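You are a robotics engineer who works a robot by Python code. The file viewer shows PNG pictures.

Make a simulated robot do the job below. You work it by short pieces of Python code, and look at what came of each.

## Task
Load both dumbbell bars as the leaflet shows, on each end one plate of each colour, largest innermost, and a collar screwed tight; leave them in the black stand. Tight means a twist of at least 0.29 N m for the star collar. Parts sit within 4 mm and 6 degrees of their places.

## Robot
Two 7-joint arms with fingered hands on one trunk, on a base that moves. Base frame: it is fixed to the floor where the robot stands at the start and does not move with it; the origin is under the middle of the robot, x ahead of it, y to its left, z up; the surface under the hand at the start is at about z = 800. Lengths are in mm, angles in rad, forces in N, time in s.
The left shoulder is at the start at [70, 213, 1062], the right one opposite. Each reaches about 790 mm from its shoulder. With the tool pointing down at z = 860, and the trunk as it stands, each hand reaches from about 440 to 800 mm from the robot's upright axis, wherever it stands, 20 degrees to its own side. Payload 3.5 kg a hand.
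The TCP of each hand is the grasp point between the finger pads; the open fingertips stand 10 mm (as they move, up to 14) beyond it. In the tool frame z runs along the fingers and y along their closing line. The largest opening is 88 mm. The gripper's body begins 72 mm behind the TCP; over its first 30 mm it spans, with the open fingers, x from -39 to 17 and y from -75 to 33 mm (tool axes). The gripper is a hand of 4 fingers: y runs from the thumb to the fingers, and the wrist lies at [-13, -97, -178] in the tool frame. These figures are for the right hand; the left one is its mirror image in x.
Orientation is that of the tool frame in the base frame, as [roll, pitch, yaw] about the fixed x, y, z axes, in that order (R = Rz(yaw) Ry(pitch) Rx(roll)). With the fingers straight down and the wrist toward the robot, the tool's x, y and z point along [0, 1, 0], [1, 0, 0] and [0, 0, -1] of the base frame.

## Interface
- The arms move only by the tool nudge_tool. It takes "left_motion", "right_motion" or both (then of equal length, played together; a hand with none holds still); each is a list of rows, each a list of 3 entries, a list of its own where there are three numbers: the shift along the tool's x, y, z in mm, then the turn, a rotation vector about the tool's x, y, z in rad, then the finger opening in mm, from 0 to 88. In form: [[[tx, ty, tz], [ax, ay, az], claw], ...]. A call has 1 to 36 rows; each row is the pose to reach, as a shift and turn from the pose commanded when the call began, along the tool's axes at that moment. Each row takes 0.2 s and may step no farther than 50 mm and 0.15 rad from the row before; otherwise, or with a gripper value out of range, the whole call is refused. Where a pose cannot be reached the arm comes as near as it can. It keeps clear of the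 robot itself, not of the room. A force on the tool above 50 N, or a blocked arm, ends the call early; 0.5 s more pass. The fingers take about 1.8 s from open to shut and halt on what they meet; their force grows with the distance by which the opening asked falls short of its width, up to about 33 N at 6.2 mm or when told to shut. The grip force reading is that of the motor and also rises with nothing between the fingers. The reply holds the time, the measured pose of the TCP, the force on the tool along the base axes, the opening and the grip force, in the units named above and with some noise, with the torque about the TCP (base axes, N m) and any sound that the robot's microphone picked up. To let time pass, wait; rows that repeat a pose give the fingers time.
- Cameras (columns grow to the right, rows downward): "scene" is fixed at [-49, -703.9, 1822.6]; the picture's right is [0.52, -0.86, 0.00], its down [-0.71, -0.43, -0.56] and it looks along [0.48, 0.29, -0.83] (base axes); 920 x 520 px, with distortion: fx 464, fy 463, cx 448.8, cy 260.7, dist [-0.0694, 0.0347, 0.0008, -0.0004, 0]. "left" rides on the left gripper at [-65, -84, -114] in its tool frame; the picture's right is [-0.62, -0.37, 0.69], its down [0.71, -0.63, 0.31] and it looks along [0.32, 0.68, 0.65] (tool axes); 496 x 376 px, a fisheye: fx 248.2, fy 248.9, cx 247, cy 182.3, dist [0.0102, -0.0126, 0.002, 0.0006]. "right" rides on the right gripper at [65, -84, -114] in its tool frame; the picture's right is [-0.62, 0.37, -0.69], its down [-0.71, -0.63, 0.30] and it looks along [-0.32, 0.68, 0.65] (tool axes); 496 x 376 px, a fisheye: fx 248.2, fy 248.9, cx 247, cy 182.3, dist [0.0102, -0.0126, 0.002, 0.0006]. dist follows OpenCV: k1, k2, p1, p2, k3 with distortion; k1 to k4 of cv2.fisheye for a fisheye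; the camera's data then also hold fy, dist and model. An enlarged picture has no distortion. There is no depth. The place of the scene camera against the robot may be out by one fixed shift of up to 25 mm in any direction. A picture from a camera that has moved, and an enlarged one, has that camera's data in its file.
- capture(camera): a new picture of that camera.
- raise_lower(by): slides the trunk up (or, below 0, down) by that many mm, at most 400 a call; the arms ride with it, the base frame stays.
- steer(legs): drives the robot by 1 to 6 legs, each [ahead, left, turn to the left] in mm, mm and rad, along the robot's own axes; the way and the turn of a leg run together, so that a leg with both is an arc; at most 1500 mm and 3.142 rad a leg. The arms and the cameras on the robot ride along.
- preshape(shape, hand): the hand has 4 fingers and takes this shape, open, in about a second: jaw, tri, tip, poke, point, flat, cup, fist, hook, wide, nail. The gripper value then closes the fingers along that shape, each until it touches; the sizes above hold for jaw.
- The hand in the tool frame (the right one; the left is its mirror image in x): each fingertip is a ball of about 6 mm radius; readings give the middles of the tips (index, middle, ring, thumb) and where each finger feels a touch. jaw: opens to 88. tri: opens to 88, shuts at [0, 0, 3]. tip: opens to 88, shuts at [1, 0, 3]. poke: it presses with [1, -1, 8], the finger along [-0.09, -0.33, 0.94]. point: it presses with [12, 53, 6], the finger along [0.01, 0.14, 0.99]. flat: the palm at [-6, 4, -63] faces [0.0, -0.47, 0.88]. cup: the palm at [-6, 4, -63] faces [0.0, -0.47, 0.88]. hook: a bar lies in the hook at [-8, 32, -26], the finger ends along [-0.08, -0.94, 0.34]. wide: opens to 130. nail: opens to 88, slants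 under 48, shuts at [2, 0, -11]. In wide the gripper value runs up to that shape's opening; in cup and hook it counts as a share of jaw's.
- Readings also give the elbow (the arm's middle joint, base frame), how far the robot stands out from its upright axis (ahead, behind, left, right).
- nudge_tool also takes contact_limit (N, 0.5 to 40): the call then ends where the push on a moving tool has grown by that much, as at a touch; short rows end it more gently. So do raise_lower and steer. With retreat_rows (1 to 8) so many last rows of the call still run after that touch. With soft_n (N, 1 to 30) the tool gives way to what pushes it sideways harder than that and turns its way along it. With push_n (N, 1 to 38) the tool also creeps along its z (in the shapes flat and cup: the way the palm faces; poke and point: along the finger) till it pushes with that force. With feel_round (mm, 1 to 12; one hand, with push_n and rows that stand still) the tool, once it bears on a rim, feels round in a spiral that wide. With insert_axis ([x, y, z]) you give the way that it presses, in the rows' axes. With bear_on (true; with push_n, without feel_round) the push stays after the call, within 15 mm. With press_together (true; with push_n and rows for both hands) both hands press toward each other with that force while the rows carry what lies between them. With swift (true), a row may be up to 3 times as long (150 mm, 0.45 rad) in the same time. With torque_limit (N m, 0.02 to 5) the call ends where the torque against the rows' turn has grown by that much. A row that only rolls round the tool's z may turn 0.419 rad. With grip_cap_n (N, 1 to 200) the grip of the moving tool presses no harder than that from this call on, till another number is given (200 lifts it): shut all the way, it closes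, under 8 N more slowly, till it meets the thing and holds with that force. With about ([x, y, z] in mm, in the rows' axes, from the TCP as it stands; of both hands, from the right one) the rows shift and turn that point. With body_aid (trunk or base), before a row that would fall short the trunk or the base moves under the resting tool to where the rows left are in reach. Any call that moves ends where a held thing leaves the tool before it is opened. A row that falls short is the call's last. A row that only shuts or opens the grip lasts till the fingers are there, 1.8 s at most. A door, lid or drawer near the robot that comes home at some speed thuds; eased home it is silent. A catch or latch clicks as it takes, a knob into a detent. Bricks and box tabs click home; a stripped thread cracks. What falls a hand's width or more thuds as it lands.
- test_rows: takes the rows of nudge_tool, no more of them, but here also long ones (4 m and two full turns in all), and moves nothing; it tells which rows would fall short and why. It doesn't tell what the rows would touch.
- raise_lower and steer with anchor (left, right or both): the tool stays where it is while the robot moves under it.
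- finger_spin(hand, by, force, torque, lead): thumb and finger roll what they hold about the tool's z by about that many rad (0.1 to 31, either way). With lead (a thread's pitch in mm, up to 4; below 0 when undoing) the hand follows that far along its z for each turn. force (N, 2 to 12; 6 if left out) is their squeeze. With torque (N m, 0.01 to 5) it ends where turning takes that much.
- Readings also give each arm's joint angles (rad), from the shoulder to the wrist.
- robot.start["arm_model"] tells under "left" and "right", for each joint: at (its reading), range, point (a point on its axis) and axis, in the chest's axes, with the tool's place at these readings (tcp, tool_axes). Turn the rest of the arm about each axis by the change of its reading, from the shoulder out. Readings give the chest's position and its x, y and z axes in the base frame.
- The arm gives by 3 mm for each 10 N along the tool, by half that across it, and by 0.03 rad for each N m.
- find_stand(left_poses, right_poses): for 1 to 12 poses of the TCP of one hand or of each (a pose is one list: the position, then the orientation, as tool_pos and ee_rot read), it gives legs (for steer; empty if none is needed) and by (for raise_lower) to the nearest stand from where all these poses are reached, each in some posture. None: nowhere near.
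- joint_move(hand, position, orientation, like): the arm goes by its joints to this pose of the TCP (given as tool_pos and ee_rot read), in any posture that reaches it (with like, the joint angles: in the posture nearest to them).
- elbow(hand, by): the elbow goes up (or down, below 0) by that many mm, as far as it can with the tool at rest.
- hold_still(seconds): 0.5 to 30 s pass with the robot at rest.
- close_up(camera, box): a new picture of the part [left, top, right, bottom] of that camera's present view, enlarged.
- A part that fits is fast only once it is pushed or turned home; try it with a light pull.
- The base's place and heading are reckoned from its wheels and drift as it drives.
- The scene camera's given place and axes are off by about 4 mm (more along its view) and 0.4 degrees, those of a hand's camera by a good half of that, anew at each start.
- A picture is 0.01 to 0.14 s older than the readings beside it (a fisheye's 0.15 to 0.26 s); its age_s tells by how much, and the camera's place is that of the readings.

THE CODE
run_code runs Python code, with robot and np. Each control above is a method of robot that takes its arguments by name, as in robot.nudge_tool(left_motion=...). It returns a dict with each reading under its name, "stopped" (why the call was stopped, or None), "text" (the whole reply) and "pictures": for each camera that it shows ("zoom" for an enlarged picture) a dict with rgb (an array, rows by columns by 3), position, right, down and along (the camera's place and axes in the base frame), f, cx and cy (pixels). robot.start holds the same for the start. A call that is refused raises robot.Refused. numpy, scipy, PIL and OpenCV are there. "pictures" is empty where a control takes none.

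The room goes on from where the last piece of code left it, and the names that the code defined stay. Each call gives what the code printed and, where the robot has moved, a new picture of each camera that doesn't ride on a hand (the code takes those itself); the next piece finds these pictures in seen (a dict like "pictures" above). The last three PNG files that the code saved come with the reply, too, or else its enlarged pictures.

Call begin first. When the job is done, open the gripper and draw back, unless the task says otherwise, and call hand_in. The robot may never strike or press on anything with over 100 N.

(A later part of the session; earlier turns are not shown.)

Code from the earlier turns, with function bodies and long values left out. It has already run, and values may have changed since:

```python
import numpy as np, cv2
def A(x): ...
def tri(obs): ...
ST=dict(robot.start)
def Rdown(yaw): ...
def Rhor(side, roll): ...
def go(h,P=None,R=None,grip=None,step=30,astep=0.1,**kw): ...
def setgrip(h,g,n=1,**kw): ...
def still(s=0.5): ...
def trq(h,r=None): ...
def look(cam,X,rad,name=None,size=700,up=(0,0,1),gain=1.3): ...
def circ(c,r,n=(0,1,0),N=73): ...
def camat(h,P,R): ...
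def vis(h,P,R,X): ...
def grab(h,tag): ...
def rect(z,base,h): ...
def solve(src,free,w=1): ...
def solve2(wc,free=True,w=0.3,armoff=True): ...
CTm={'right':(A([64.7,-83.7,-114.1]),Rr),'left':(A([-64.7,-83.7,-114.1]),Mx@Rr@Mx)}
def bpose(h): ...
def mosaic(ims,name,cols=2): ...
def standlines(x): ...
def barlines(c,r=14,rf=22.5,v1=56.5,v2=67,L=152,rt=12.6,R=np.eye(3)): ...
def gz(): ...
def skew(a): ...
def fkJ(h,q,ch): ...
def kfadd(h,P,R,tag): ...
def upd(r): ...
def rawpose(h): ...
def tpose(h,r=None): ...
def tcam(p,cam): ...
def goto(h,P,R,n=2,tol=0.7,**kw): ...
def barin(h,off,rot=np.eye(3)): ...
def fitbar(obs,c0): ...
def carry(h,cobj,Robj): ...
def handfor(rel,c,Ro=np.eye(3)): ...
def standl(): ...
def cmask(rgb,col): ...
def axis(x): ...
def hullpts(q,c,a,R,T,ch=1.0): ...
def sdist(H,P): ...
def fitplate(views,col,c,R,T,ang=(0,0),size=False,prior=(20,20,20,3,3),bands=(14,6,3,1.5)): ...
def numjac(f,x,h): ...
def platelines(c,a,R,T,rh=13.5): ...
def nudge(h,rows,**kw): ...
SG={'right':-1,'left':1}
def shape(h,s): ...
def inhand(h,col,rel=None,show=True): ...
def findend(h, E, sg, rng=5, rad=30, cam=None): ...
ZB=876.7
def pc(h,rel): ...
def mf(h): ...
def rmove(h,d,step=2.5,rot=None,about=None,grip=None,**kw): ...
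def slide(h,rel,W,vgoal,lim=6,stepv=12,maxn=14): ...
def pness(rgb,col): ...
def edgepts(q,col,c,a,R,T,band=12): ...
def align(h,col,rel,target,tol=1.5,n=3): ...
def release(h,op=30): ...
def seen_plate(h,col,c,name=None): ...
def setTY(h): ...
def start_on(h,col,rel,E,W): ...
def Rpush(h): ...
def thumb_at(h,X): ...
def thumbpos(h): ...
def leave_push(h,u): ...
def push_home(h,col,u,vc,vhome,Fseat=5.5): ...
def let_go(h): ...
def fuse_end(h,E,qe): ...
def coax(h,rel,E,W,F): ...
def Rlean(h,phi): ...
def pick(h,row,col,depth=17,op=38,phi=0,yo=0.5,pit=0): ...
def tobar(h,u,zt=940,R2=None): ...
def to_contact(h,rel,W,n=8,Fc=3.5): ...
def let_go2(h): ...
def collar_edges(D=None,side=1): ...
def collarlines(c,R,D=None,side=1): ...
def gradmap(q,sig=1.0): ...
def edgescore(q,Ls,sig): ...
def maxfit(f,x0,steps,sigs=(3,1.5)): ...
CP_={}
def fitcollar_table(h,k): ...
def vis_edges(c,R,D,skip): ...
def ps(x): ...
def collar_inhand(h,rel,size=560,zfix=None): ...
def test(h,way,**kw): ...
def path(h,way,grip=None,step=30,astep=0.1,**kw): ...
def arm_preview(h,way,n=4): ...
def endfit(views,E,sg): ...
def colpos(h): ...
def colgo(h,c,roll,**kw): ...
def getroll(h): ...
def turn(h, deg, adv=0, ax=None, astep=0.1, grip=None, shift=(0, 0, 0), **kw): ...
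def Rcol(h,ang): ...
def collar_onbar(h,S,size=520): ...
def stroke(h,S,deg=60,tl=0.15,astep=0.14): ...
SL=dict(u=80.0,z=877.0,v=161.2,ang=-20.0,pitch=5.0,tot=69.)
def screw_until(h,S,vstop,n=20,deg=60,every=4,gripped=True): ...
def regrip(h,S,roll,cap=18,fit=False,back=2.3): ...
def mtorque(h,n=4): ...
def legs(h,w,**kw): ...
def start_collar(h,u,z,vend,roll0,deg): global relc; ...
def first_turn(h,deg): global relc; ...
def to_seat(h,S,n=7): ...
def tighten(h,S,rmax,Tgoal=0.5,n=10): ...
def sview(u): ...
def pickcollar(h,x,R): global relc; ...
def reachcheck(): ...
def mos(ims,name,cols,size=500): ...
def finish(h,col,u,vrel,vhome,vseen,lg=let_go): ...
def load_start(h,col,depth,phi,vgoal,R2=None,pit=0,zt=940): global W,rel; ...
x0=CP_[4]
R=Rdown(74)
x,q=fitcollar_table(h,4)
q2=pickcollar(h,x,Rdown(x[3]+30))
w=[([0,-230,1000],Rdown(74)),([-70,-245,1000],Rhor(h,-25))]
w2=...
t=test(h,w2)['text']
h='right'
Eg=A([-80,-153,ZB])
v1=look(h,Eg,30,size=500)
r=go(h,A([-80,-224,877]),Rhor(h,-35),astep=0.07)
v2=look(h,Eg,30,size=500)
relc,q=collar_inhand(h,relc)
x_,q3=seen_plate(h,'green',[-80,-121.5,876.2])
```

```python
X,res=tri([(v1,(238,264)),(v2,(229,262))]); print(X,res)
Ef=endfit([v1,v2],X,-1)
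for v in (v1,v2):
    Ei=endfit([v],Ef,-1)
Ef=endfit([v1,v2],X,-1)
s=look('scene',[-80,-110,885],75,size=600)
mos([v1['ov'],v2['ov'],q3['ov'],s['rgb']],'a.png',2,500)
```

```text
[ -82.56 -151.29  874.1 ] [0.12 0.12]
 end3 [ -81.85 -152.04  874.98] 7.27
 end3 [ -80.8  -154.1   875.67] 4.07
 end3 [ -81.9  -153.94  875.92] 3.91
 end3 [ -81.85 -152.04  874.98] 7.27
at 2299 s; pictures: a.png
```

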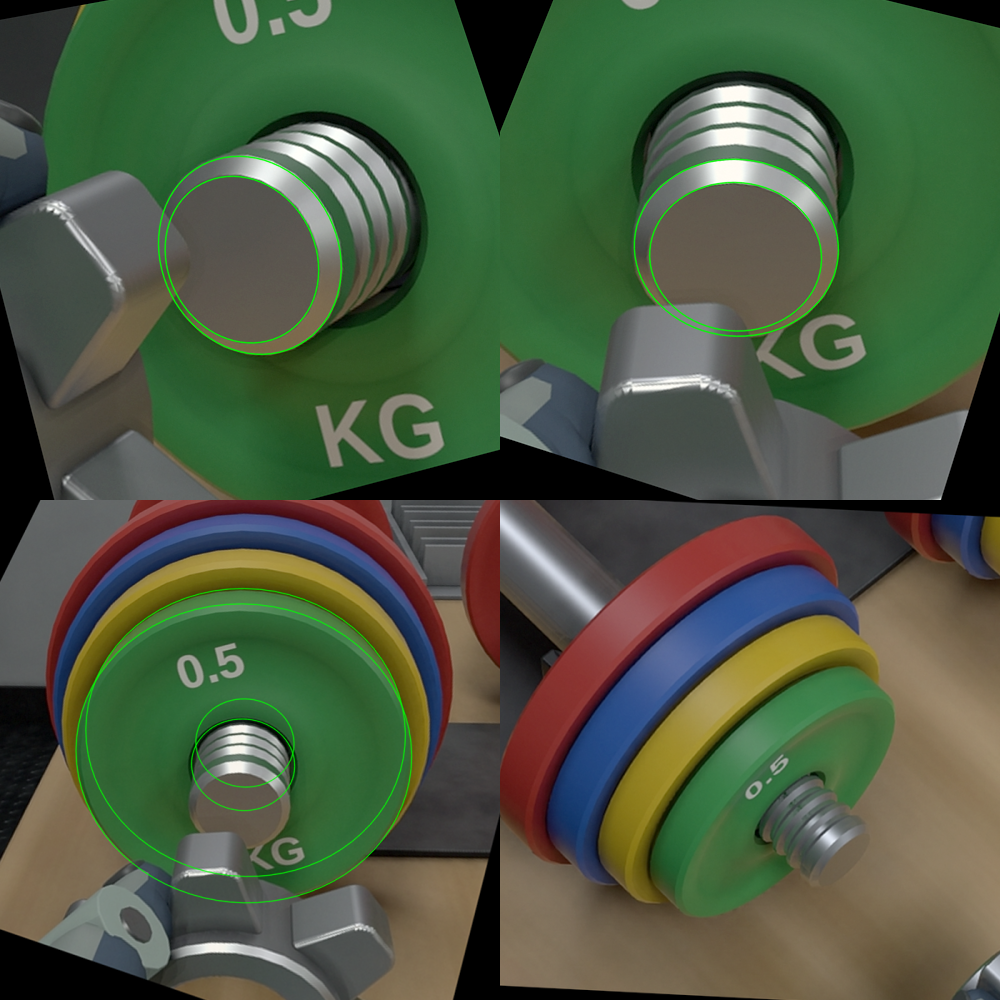

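```python
q=start_collar('right',-81.5,875.7,-154,-35,0)
s=look('scene',[-80,-150,880],55,size=480)
mos([q['ov'],s['rgb']],'a.png',2)
```

```text
[ -82.73 -169.67  873.69] [ 0.14  0.19 -1.7 ]
  in [ -82.35 -166.18  874.58] [-0.22  0.22 -1.53]
  in [ -80.58 -164.84  873.39] [-0.6   0.26  2.66]
STOPPED right stopped in row 2 (right hand): the force on the tool changed by as much as was asked; the commanded pose now l
  in [ -81.5  -162.67  872.51] [-1.42 -2.55  2.44]
  centre [ -80.81 -162.51  873.35] [-0.94 -2.02  0.49]
  centre [ -79.95 -163.27  875.07] [ 1.02 -2.42 -2.47]
  centre [ -80.34 -163.11  874.57] [ 0.48 -4.2  -0.9 ]
 collar in tool [ 1.09 -1.13  0.81] tilt deg [-0.04 -0.42] lug angle -0.0 score 3.25 | at [ -80.16 -163.55  875.12]
at 2309 s; pictures: scene, a.png
```

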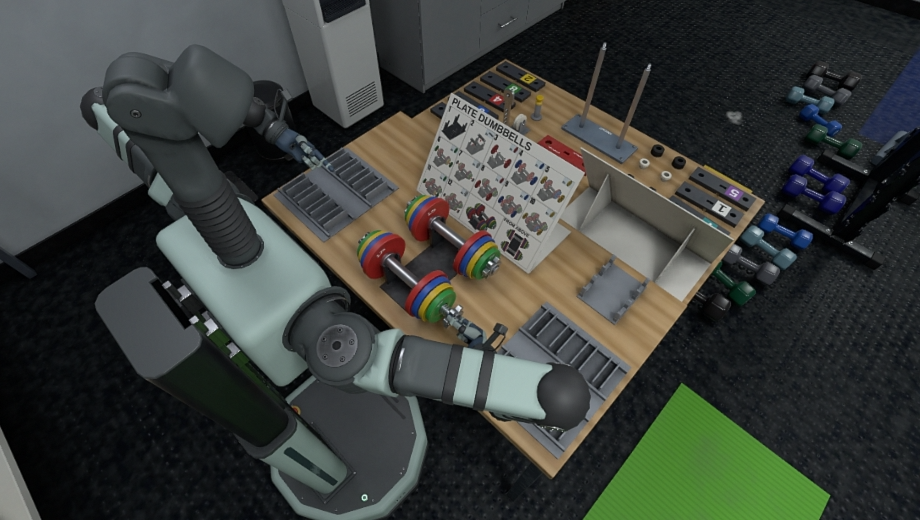

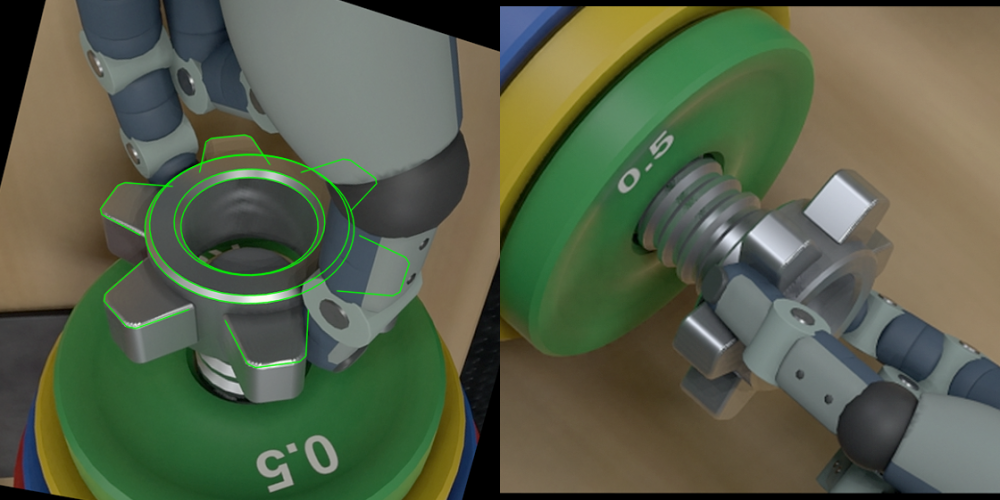

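```python
ok,q=first_turn('right',63); print(ok,getroll('right'),colpos('right'))
s=look('scene',[-80,-150,880],55,size=480)
mos([q['ov'],s['rgb']],'a.png',2)
```

```text
roll -14.1 [ -81.14 -163.29  875.3 ] [ 0.71 -3.87 -3.3 ] [-0.04 -0.03  0.  ]
  roll 6.9 [ -82.66 -162.56  876.6 ] [-2.93 -4.29 -2.36] [-0.1  -0.03  0.01]
  roll 27.6 [ -82.85 -162.71  876.35] [-2.53 -4.67  0.23] [-0.07 -0.04  0.03]
 collar in tool [ 2.09 -0.49  0.36] tilt deg [ 0.09 -0.53] lug angle -0.6 score 2.97 | at [ -82.13 -163.02  875.3 ]
  pull [ -82.53 -162.74  875.62] [-3.08 -2.84 -0.24]
  pull [ -82.42 -164.1   873.97] [-2.21 -1.41 -0.92]
  pull [ -81.6  -163.83  874.36] [-3.44 -0.19 -1.92]
  pull [ -81.47 -163.39  874.67] [-1.74  1.54 -2.29]
  pull [ -81.23 -163.62  874.83] [-2.65  2.67 -2.92]
 holds: True [-2.06  1.84 -2.67]
True 27.631441292080186 [ -81.37 -163.36  875.22]
at 2319 s; pictures: scene, a.png
```

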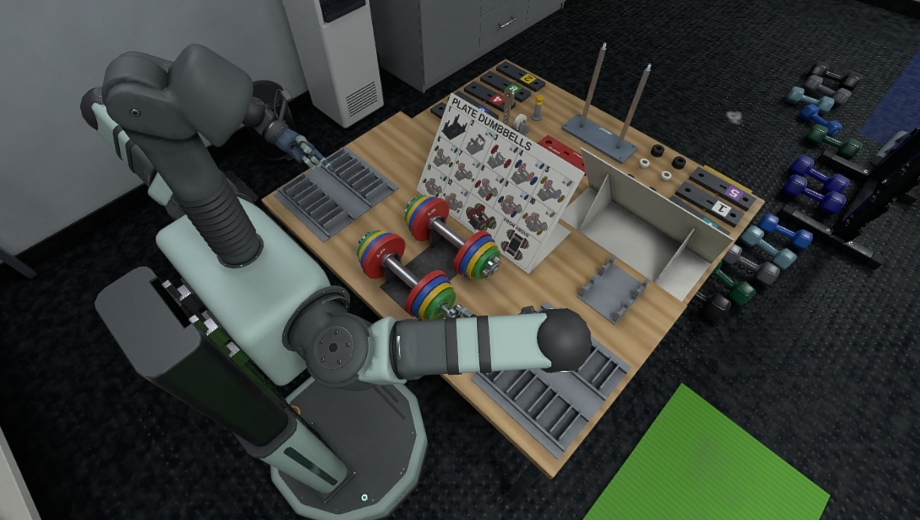

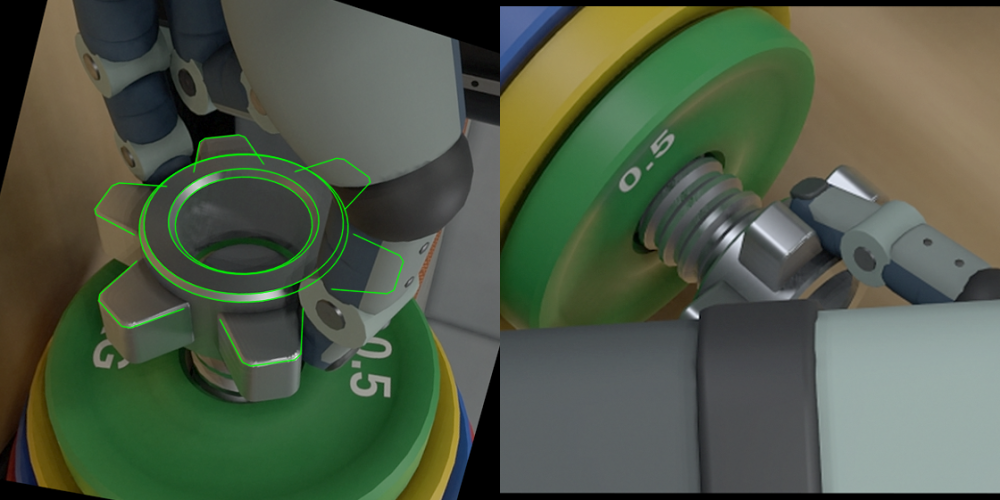

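```python
h='right'
rmove(h,[-0.6,1.0,0]); print(mf(h))
SR2=dict(u=-81.6,z=875.4,v=-163.0,ang=getroll(h)-60,pitch=6.0,tot=63.)
ims=screw_until(h,SR2,-141.5,n=5,every=2,gripped=False)
print(SR2); mos(ims,'a.png',3,420)
```

```text
[-1.41 -0.98 -2.72]
  seen [ -79.67 -161.92  874.63] ang -32.0 (exp v -163.0 ang -32.4) score 3.30
 turned 60 total 123 v -161.4 F [0.31 2.64 1.1 ] T 0.06 gap 32.6 
 turned 60 total 183 v -160.4 F [ 0.51  0.02 -0.4 ] T 0.01 gap 35.1 
  seen [ -79.61 -160.79  877.46] ang -31.9 (exp v -160.4 ang -32.3) score 3.33
 turned 60 total 243 v -159.6 F [ 1.23 -0.43 -0.2 ] T 0.04 gap 34.7 
 turned 60 total 304 v -158.6 F [ 2.14  3.58 -0.1 ] T 0.06 gap 32.2 
  seen [ -80.6  -158.45  875.37] ang -31.6 (exp v -158.6 ang -31.6) score 3.42
 turned 60 total 364 v -157.5 F [-1.22 -0.49 -0.1 ] T 0.00 gap 35.2 
{'u': np.float64(-80.5994577815077), 'z': np.float64(875.7085640532879), 'v': np.float64(-157.5137519672465), 'ang': np.float64(-31.68204214586521), 'pitch': 6.0, 'tot': np.float64(363.7299607954035), 'seen': (array([ -80.6 , -158.45,  875.37]), np.float64(-31.579267646245125), np.float64(3.4187078946116856))}
at 2365 s; pictures: scene, a.png
```

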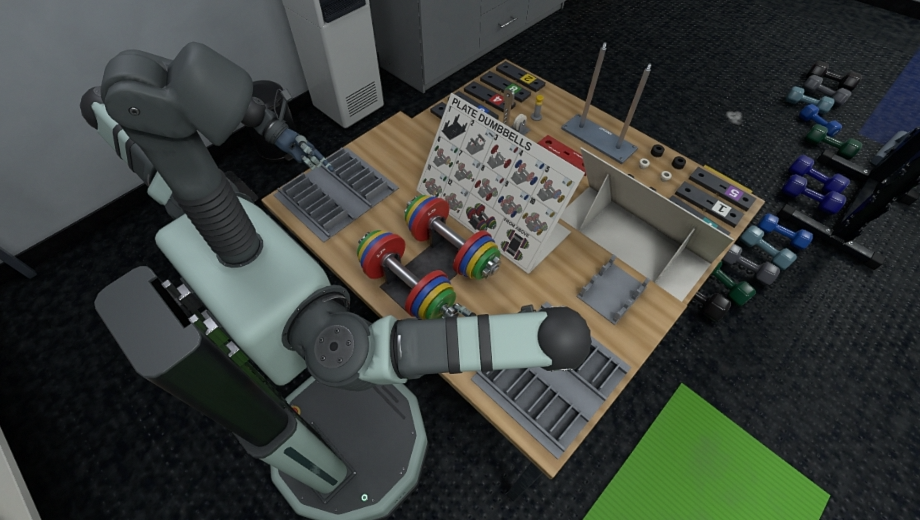

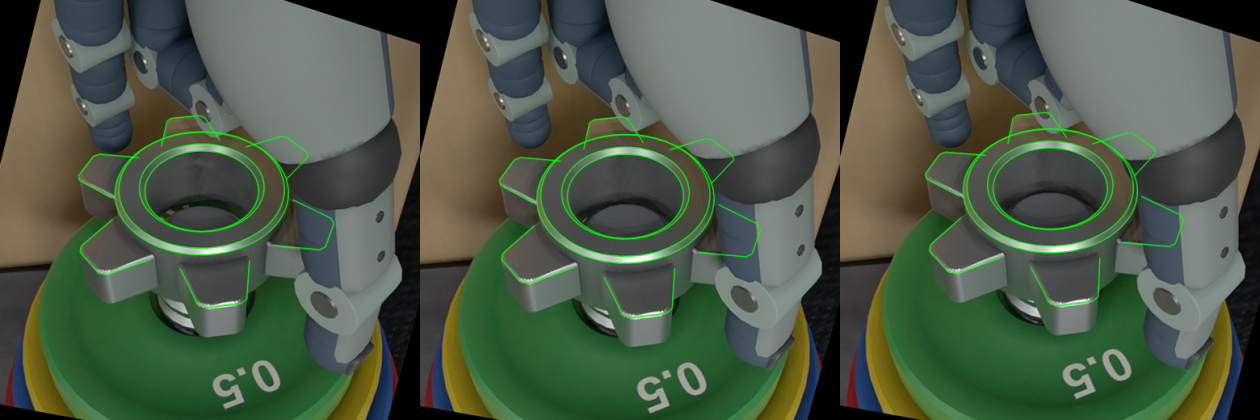

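```python
ims=screw_until('right',SR2,-142.5,n=18,every=5,gripped=False)
print(SR2); mos(ims[-3:],'a.png',3,420)
```

```text
seen [ -79.78 -157.8   874.81] ang -31.4 (exp v -157.5 ang -31.7) score 3.45
 turned 60 total 424 v -156.7 F [-0.74  0.54  0.1 ] T 0.06 gap 32.8 
 turned 60 total 483 v -155.7 F [-1.02  1.71  0.3 ] T 0.05 gap 31.4 
 turned 60 total 543 v -154.7 F [-3.   -1.22  1.6 ] T 0.06 gap 31.6 
 turned 60 total 603 v -153.7 F [-0.58 -0.14 -0.4 ] T 0.07 gap 33.6 
 turned 60 total 663 v -152.7 F [-0.86  0.62  0.2 ] T 0.05 gap 33.9 
  seen [ -79.37 -152.54  875.95] ang -32.6 (exp v -152.7 ang -32.1) score 3.45
 turned 60 total 723 v -151.6 F [-1.48  1.5  -0.4 ] T 0.04 gap 32.6 
 turned 60 total 784 v -150.6 F [-4.88 -0.22  1.2 ] T 0.05 gap 34.1 
 turned 60 total 844 v -149.6 F [-2.93  0.24  0.9 ] T 0.05 gap 33.7 
 turned 60 total 904 v -148.6 F [-1.19  0.24  0.4 ] T 0.09 gap 34.1 
 turned 60 total 963 v -147.6 F [0.5  2.69 0.7 ] T 0.04 gap 35.2 
  seen [ -79.48 -147.89  875.39] ang -32.0 (exp v -147.6 ang -31.9) score 3.45
 turned 60 total 1024 v -146.8 F [-1.24  1.35  0.  ] T 0.03 gap 36.3 
 turned 60 total 1084 v -145.8 F [-0.85  0.11 -0.6 ] T 0.05 gap 35.4 
 turned 60 total 1144 v -144.8 F [-3.73 -1.18  0.4 ] T 0.07 gap 32.1 
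 turned 60 total 1204 v -143.8 F [-0.96  0.6  -0.9 ] T 0.05 gap 35.8 
 turned 60 total 1264 v -142.8 F [-1.53 -0.46 -0.1 ] T 0.09 gap 34.3 
  seen [ -79.66 -143.72  875.77] ang -31.8 (exp v -142.8 ang -31.7) score 3.48
 turned 60 total 1324 v -142.3 F [-3.64  0.17 -2.8 ] T 0.05 gap 31.2 
{'u': np.float64(-79.81789790705669), 'z': np.float64(875.6033925448045), 'v': np.float64(-142.3385004728766), 'ang': np.float64(-31.764152994803254), 'pitch': 6.0, 'tot': np.float64(1323.6478499464656), 'seen': (array([ -79.66, -143.72,  875.77]), np.float64(-31.81898864193248), np.float64(3.4757173245202346))}
at 2499 s; pictures: scene, a.png
```

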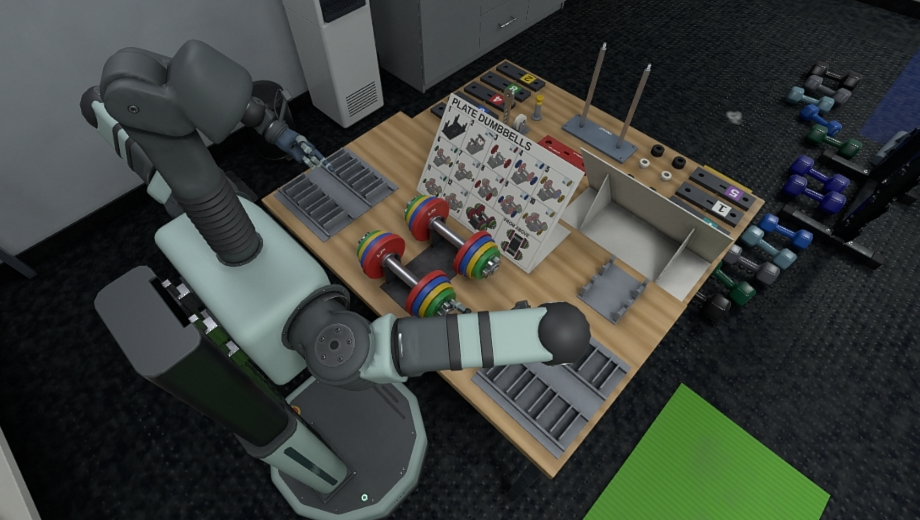

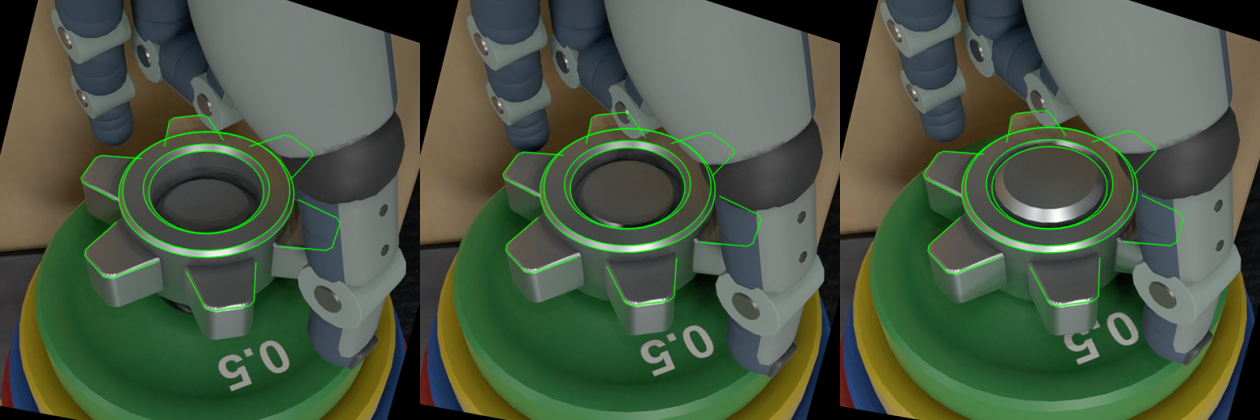

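```python
ok=to_seat('right',SR2); print(ok,SR2,getroll('right'))
s=look('scene',[-80,100,885],70,size=480); q=look('right',[-80,-139,876],60,size=480)
mos([q['rgb'],s['rgb']],'a.png',2)
```

```text
seen [ -80.01 -142.91  875.7 ] ang -28.9 (exp v -142.3 ang -31.8) score 3.47
 turned 60 total 1384 v -141.3 F [-6.19 -0.32 -0.1 ] T 0.04 gap 29.6 
  seen [ -78.44 -140.61  875.37] ang -30.9 (exp v -141.3 ang -31.6) score 3.41
 turned 60 total 1444 v -140.3 F [ 3.44 -0.22  1.7 ] T 0.05 gap 31.1 
  seen [ -78.48 -140.18  875.38] ang -32.9 (exp v -140.3 ang -31.7) score 3.42
STOPPED right stopped in row 6 (right hand): the torque grew by the amount asked; the commanded pose is now the measured one
 turned 20 total 1464 v -140.0 F [ 2.32 -0.69  0.4 ] T 0.10 gap 26.4 STOP
roll -11.336337870153077 torque 0.12193382710054884
True {'u': np.float64(-79.81789790705669), 'z': np.float64(875.6033925448045), 'v': np.float64(-139.99730785762293), 'ang': np.float64(-11.292596079582754), 'pitch': 6.0, 'tot': np.float64(1464.1194068616862), 'seen': (array([ -78.48, -140.18,  875.38]), np.float64(-32.943117221634445), np.float64(3.4186908335885398))} -11.227043984285311
at 2531 s; pictures: scene, a.png
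```

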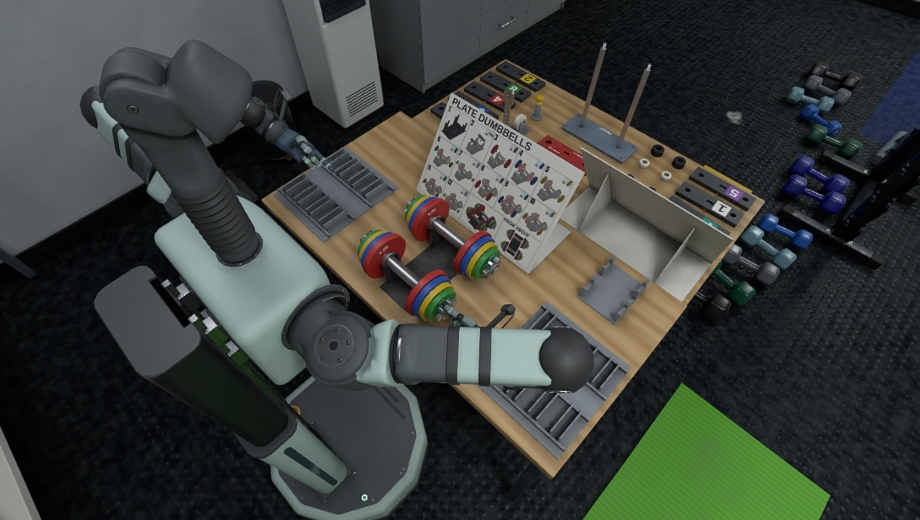

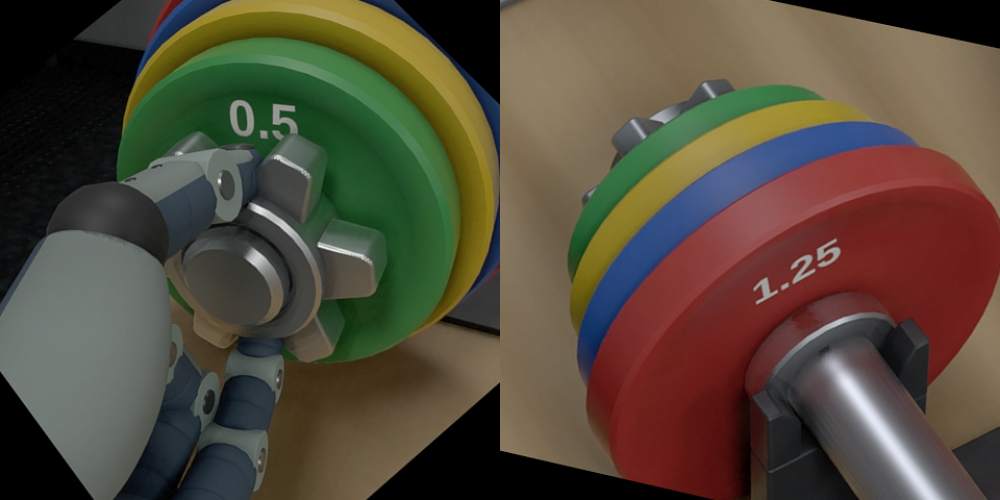

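```python
SR2['u']=-79.2
Ts=tighten('right',SR2,40,Tgoal=0.45); print(Ts, mtorque('right',3))
s=look('scene',[-80,100,885],70,size=480); q=look('right',[-80,-139,876],60,size=480)
mos([q['rgb'],s['rgb']],'a.png',2)
```

```text
roll -6.8 T 0.117 [ 0.68 -0.26 -0.08] 25.6
  roll -2.5 T 0.175 [ 1.48 -0.8   1.43] 26.0
  roll 2.1 T 0.213 [ 1.29 -1.22  1.96] 26.1
  roll 6.2 T 0.303 [ 0.91 -0.86  2.51] 25.9
  roll 10.6 T 0.399 [-0.55  0.68 -0.28] 26.3
  roll 13.1 T 0.523 [ 1.36 -0.84  1.6 ] 25.9
[0.11734555380891208, 0.1745972147146916, 0.2133394649914778, 0.30268642666323015, 0.39883665530824225, 0.5234790092191821] 0.5112586886251403
at 2550 s; pictures: scene, a.png
```

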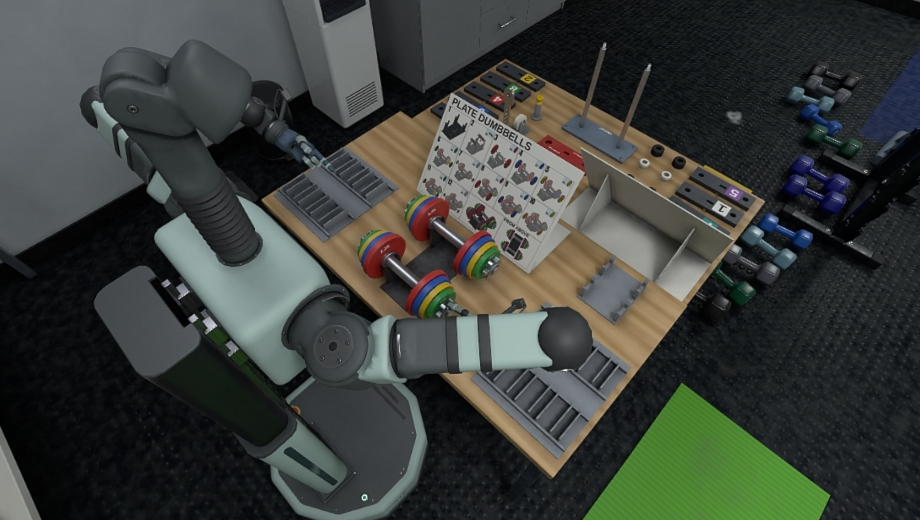

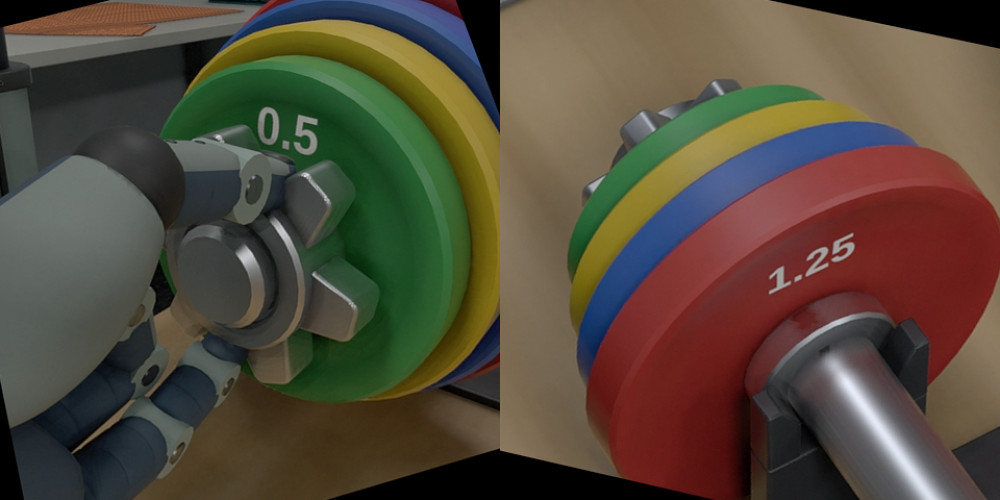

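```python
h='right'
turn(h,-3,0,ax=[SR2['u'],0,SR2['z']]); print(mtorque(h,2), mf(h))
setgrip(h,50); setgrip(h,72); still(); print(ST[h+'_finger_gap'],mf(h))
SR2['ang']=getroll(h); c,a,s_,q=collar_onbar(h,SR2); print(c,a,s_); SR2['final']=(c,a)
r=rmove(h,[0,-45,0],step=9); print(r['stopped'],tpose(h)[0],mf(h))
legs(h,[([-80,-230,950],Rhor(h,-10)),([-40,-270,1020],Rhor(h,-30)),([40,-420,1050],Rdown(50))])
ims=[look('scene',[u,v,880],85,size=520)['rgb'] for u in (80,-80) for v in (105,-110)]
mos(ims,'a.png',2,520)
```

```text
0.5219468003090281 [-0.04 -0.96  1.54]
71.2 [-0.1   0.04  0.33]
[ -79.53 -140.08  875.08] 8.938584898377368 3.1072258508566892
None [ -80.76 -190.65  874.06] [0.16 0.27 0.24]
at 2565 s; pictures: scene, a.png
```

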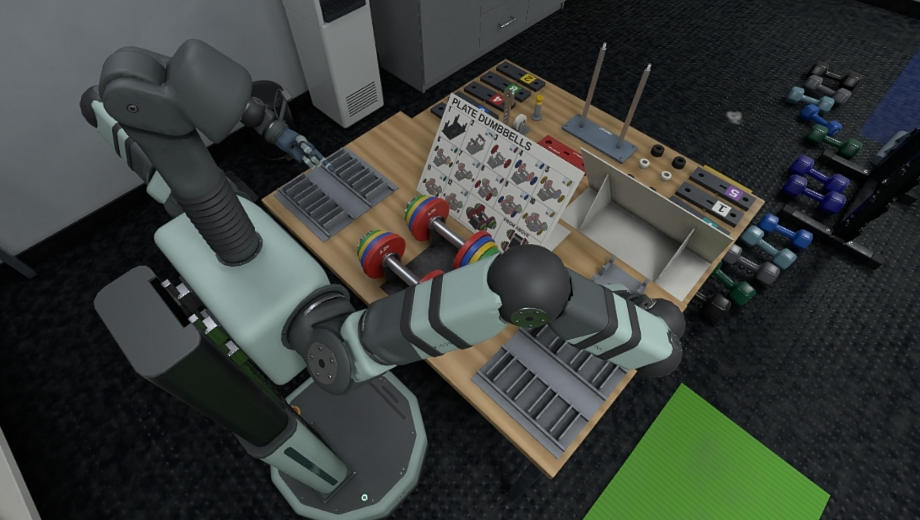

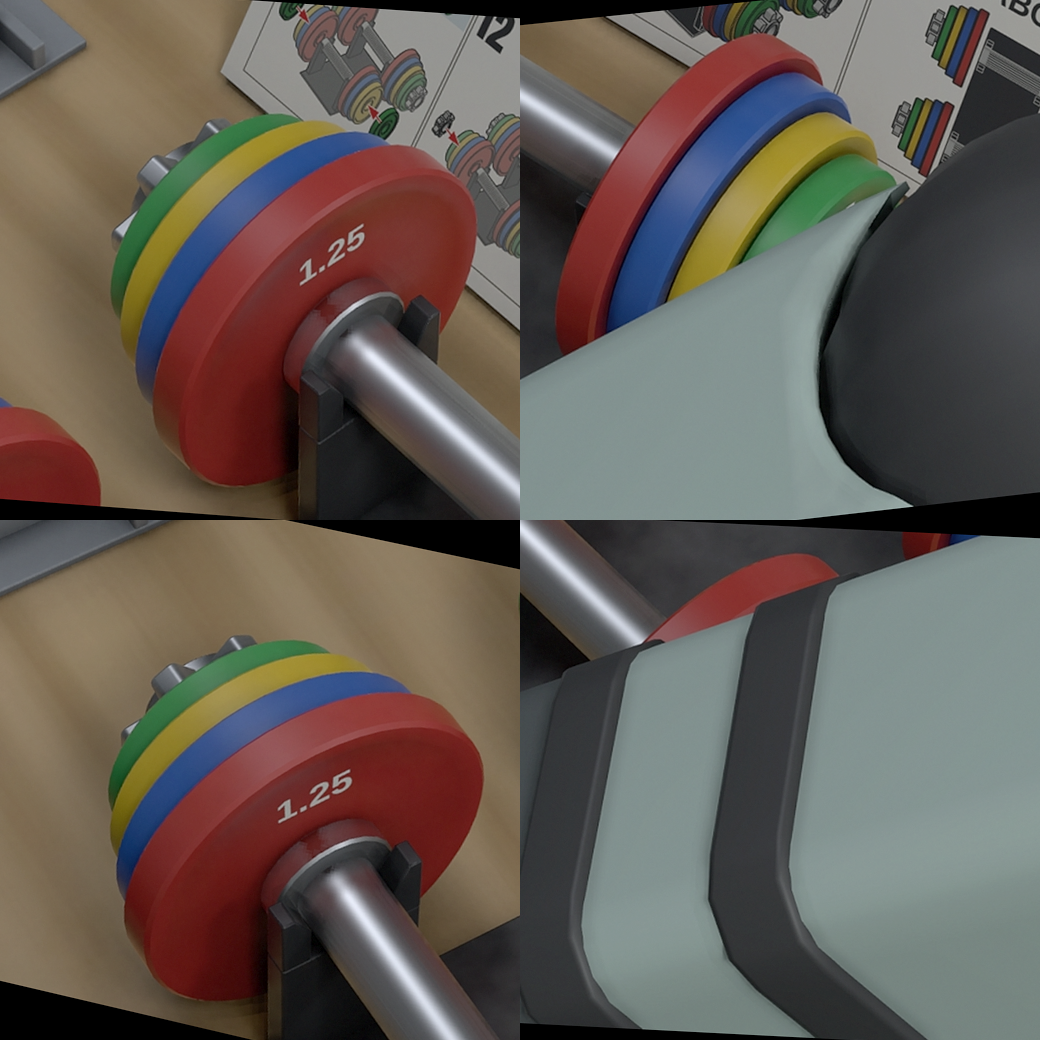

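```python
ims={}
legs('left',[([20,300,1040],Rdown(-60))])
for h in ('right','left'):
    sg=SG[h]; yaw=-sg*25; R=Rdown(yaw)
    for u in (80,-80):
        cam=A([u-110,sg*108,1115.]); P=cam-R@CTm[h][0]
        t=test(h,[(P+[0,0,15],R),(P,R)])['text']; print(h,u,P,t[:80])
        if t.startswith('every'):
            legs(h,[(P+[0,0,15],R),(P,R)]); still()
            ims[h,u]=look(h,[u,sg*105,877],78,size=560,up=(1,0,0.4))['rgb']
    legs(h,[([0,sg*330,1040],Rdown(-sg*45))])
mos([ims[k] for k in (('left',80),('right',80),('left',-80),('right',-80)) if k in ims],'a.png',2,560)
```

```text
right 80 [  73.2  -131.26 1000.9 ] every row is in reach
right fingertips at the last pose, as now bent (base frame
right -80 [ -86.8  -131.26 1000.9 ] right hand would fall short: row 4, 5, 6, 7 (row 4: joint 4 at its end (1 is at 
left 80 [  73.2   131.26 1000.9 ] every row is in reach
left fingertips at the last pose, as now bent (base frame)
left -80 [ -86.8   131.26 1000.9 ] left hand would fall short: row 4, 5, 6, 7 (row 4: joint 4 at its end (1 is at t
at 2583 s; pictures: scene, a.png
```

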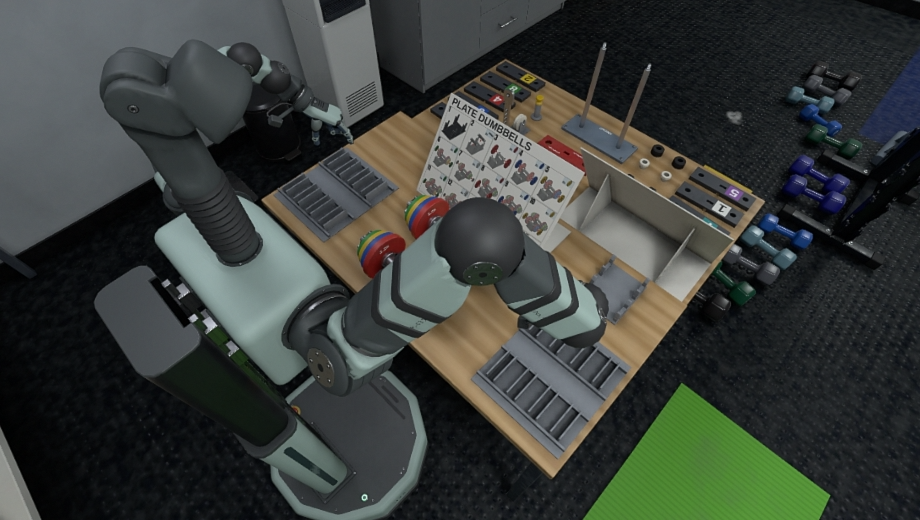

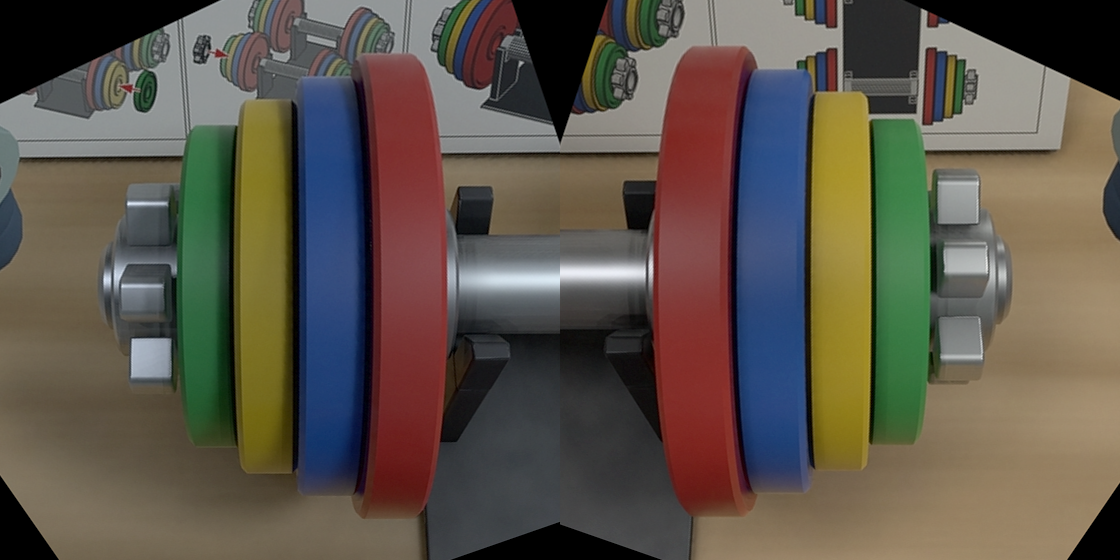

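```python
for h in ('right','left'):
    sg=SG[h]; u=-80
    for du,yw in ((-60,45),(-40,45),(-40,60),(-20,60),(-10,45)):
        R=Rdown(-sg*yw); cam=A([u+du,sg*108,1112.]); P=cam-R@CTm[h][0]
        t=test(h,[(P+[0,0,15],R),(P,R)])['text']; print(h,u,P,t[:60])
        if t.startswith('every'):
            legs(h,[(P+[0,0,15],R),(P,R)]); still()
            ims[h,u]=look(h,[u,sg*105,877],78,size=560,up=(1,0,0.4))['rgb']; break
    legs(h,[([0,sg*330,1040],Rdown(-sg*45))])
mos([ims[k] for k in (('left',-80),('right',-80)) if k in ims],'a.png',2,560)
```

```text
right -80 [-35.07 -94.56 997.9 ] every row is in reach
right fingertips at the last pose, as 
left -80 [-35.07  94.56 997.9 ] every row is in reach
left fingertips at the last pose, as n
at 2594 s; pictures: scene, a.png
```

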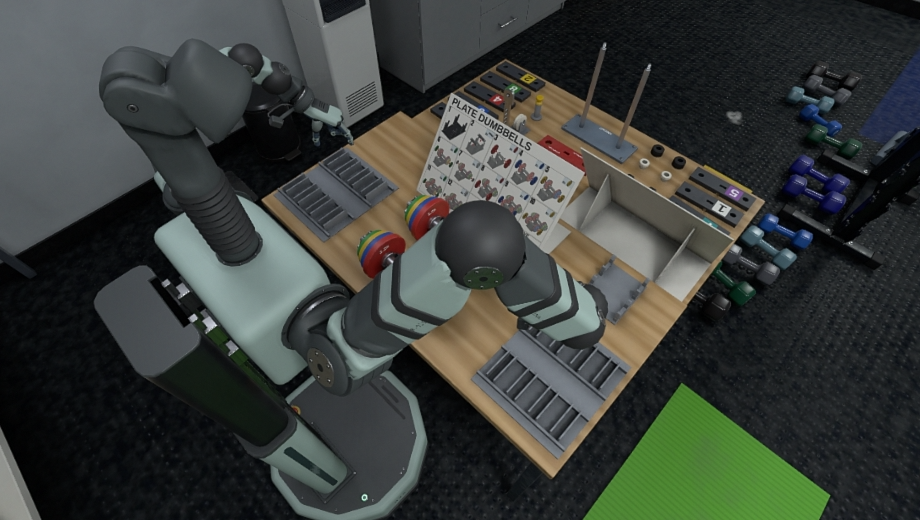

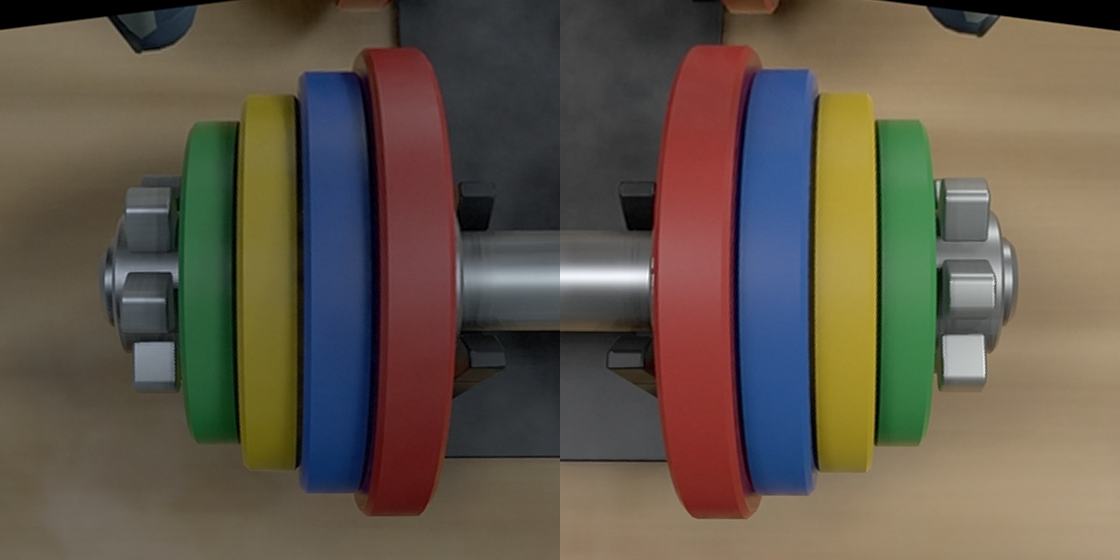

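```python
h='left'
w=[([60,290,1020],Rhor(h,30)),([81,225,950],Rhor(h,10)),([81,195,880],Rhor(h,0)),([81,142,877],Rhor(h,0)),([81,142,877],Rhor(h,35))]
print(test(h,w)['text'][:200]); arm_preview(h,w,1)
setgrip(h,72); legs(h,w[:2],step=25,astep=0.08)
r=go(h,A([81,195,877]),Rhor(h,0),step=8,contact_limit=4); assert not r['stopped']
r=go(h,A([81,156,877]),Rhor(h,0),step=6,contact_limit=4); assert not r['stopped']; still()
SL['ang']=-2.; c,a,s_,q=collar_onbar(h,SL); print(c,a,s_,mf(h)); mos([q['ov']],'a.png',1)
```

```text
every row is in reach
left fingertips at the last pose, as now bent (base frame): [[591.0, -208.0, 842.0], [570.0, -159.0, 875.0], [558.0, -150.0, 870.0], [543.0, -197.0, 912.0]]
[  60.  290. 1020.] wrist [   1.  468. 1098.] elbow [-264.  504. 1177.] cam [  74.  404. 1125.] err 0
[ 81. 225. 950.] wrist [  52.  403. 1043.] elbow [-192.  466. 1148.] cam [ 130.  339. 1044.] err 0
[ 81. 195. 880.] wrist [ 68. 373. 977.] elbow [-156.  431. 1119.] cam [146. 309. 964.] err 0
[ 81. 142. 877.] wrist [ 68. 320. 974.] elbow [-151.  420. 1105.] cam [146. 256. 961.] err 0
[ 81. 142. 877.] wrist [ 15. 320. 949.] elbow [-205.  453. 1085.] cam [ 86. 256. 983.] err 0
[ 82.02 140.49 876.26] 0.377047386026792 3.1792243480838827 [-0.23  0.21  0.11]
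at 2609 s; pictures: scene, a.png
```

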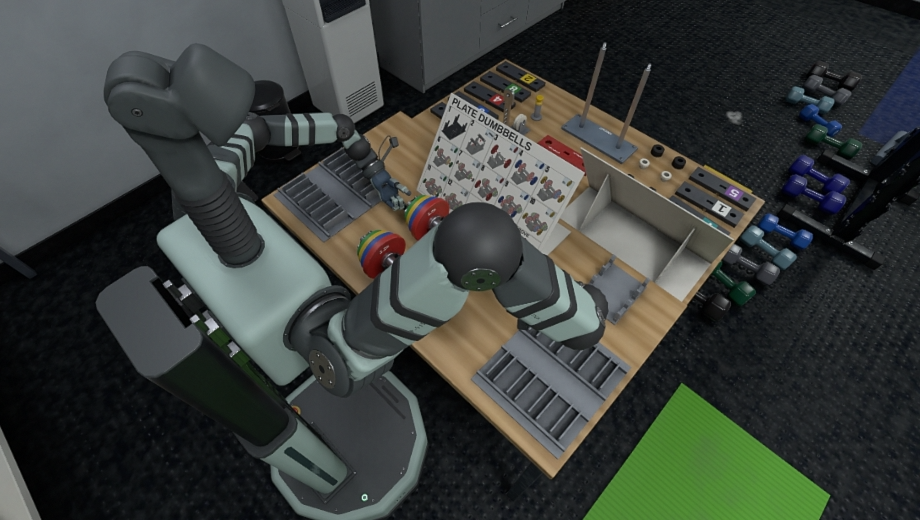

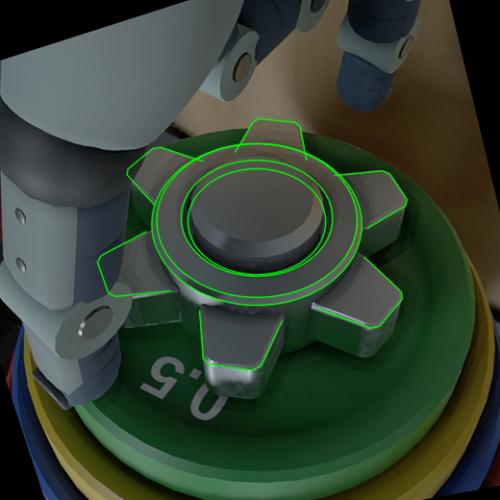

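```python
h='left'; SL.update(u=81.6,z=876.6,v=139.6,ang=0.4)
go(h,A([SL['u'],147,SL['z']]),Rhor(h,0.4),step=5)
q0=regrip(h,SL,SL['ang'],cap=25,fit=True,back=3.3); print(mf(h),ST['left_finger_gap'],ST['left_touch'])
Ts=tighten(h,SL,32,Tgoal=0.47); print(Ts,mtorque(h,3))
```

```text
seen [ 81.95 139.29 876.88] ang 0.5 (exp v 139.6 ang 0.4) score 2.74
[ 0.27 -0.49  0.61] 30.7 [[0.2, 21.5, 3.1], None, None, [0.0, -18.8, 1.1]]
  roll 4.5 T 0.135 [-1.62 -0.09  2.86] 27.8
  roll 9.0 T 0.122 [-2.44  0.82  3.88] 27.8
  roll 13.5 T 0.154 [-4.19  0.56  3.21] 27.8
  roll 18.0 T 0.152 [-3.86  0.79  4.82] 27.6
  roll 21.9 T 0.350 [-4.24  0.33  3.9 ] 28.5
  roll 24.3 T 0.516 [-3.86  1.84  6.07] 28.5
[0.13493770347276704, 0.12159857990017164, 0.15420805760445253, 0.15176890963392997, 0.34988950457156665, 0.5161163407566456] 0.5206820017727979
at 2634 s; pictures: scene, 3279_zoom.png
```

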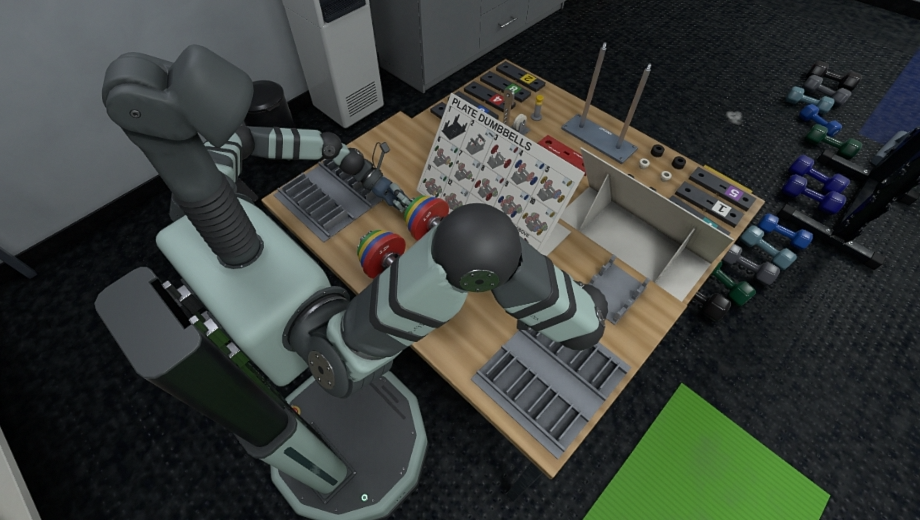

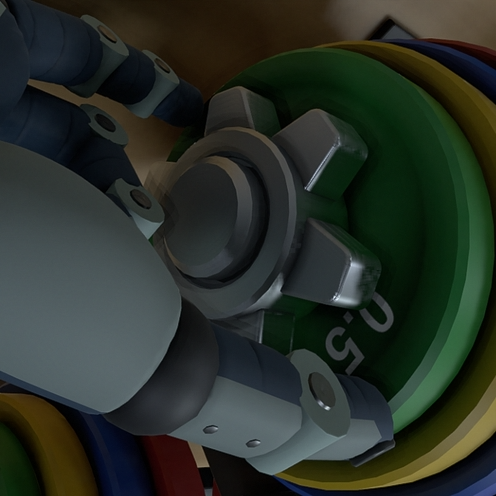

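```python
h='left'
turn(h,-3,0,ax=[SL['u'],0,SL['z']]); print(mtorque(h,2), mf(h))
setgrip(h,50); setgrip(h,72); still()
SL['ang']=getroll(h)-3; c,a,s_,q1=collar_onbar(h,SL); print(c,a,s_)
go(h,A([SL['u'],142.9,SL['z']]),Rhor(h,a)); still(); SL['ang']=a
c,a,s_,q1=collar_onbar(h,SL); print(c,a,s_)
s=look('scene',[80,105,880],85,size=520)
mos([q0['ov'],q1['ov'],s['rgb']],'a.png',3,500)
```

```text
0.3215207625878308 [-2.21  0.02  3.52]
[ 79.11 139.32 877.79] 25.859587720499324 2.656013271034136
[ 79.26 138.95 877.74] 25.5713859380696 2.7716136263603866
at 2641 s; pictures: scene, a.png
```

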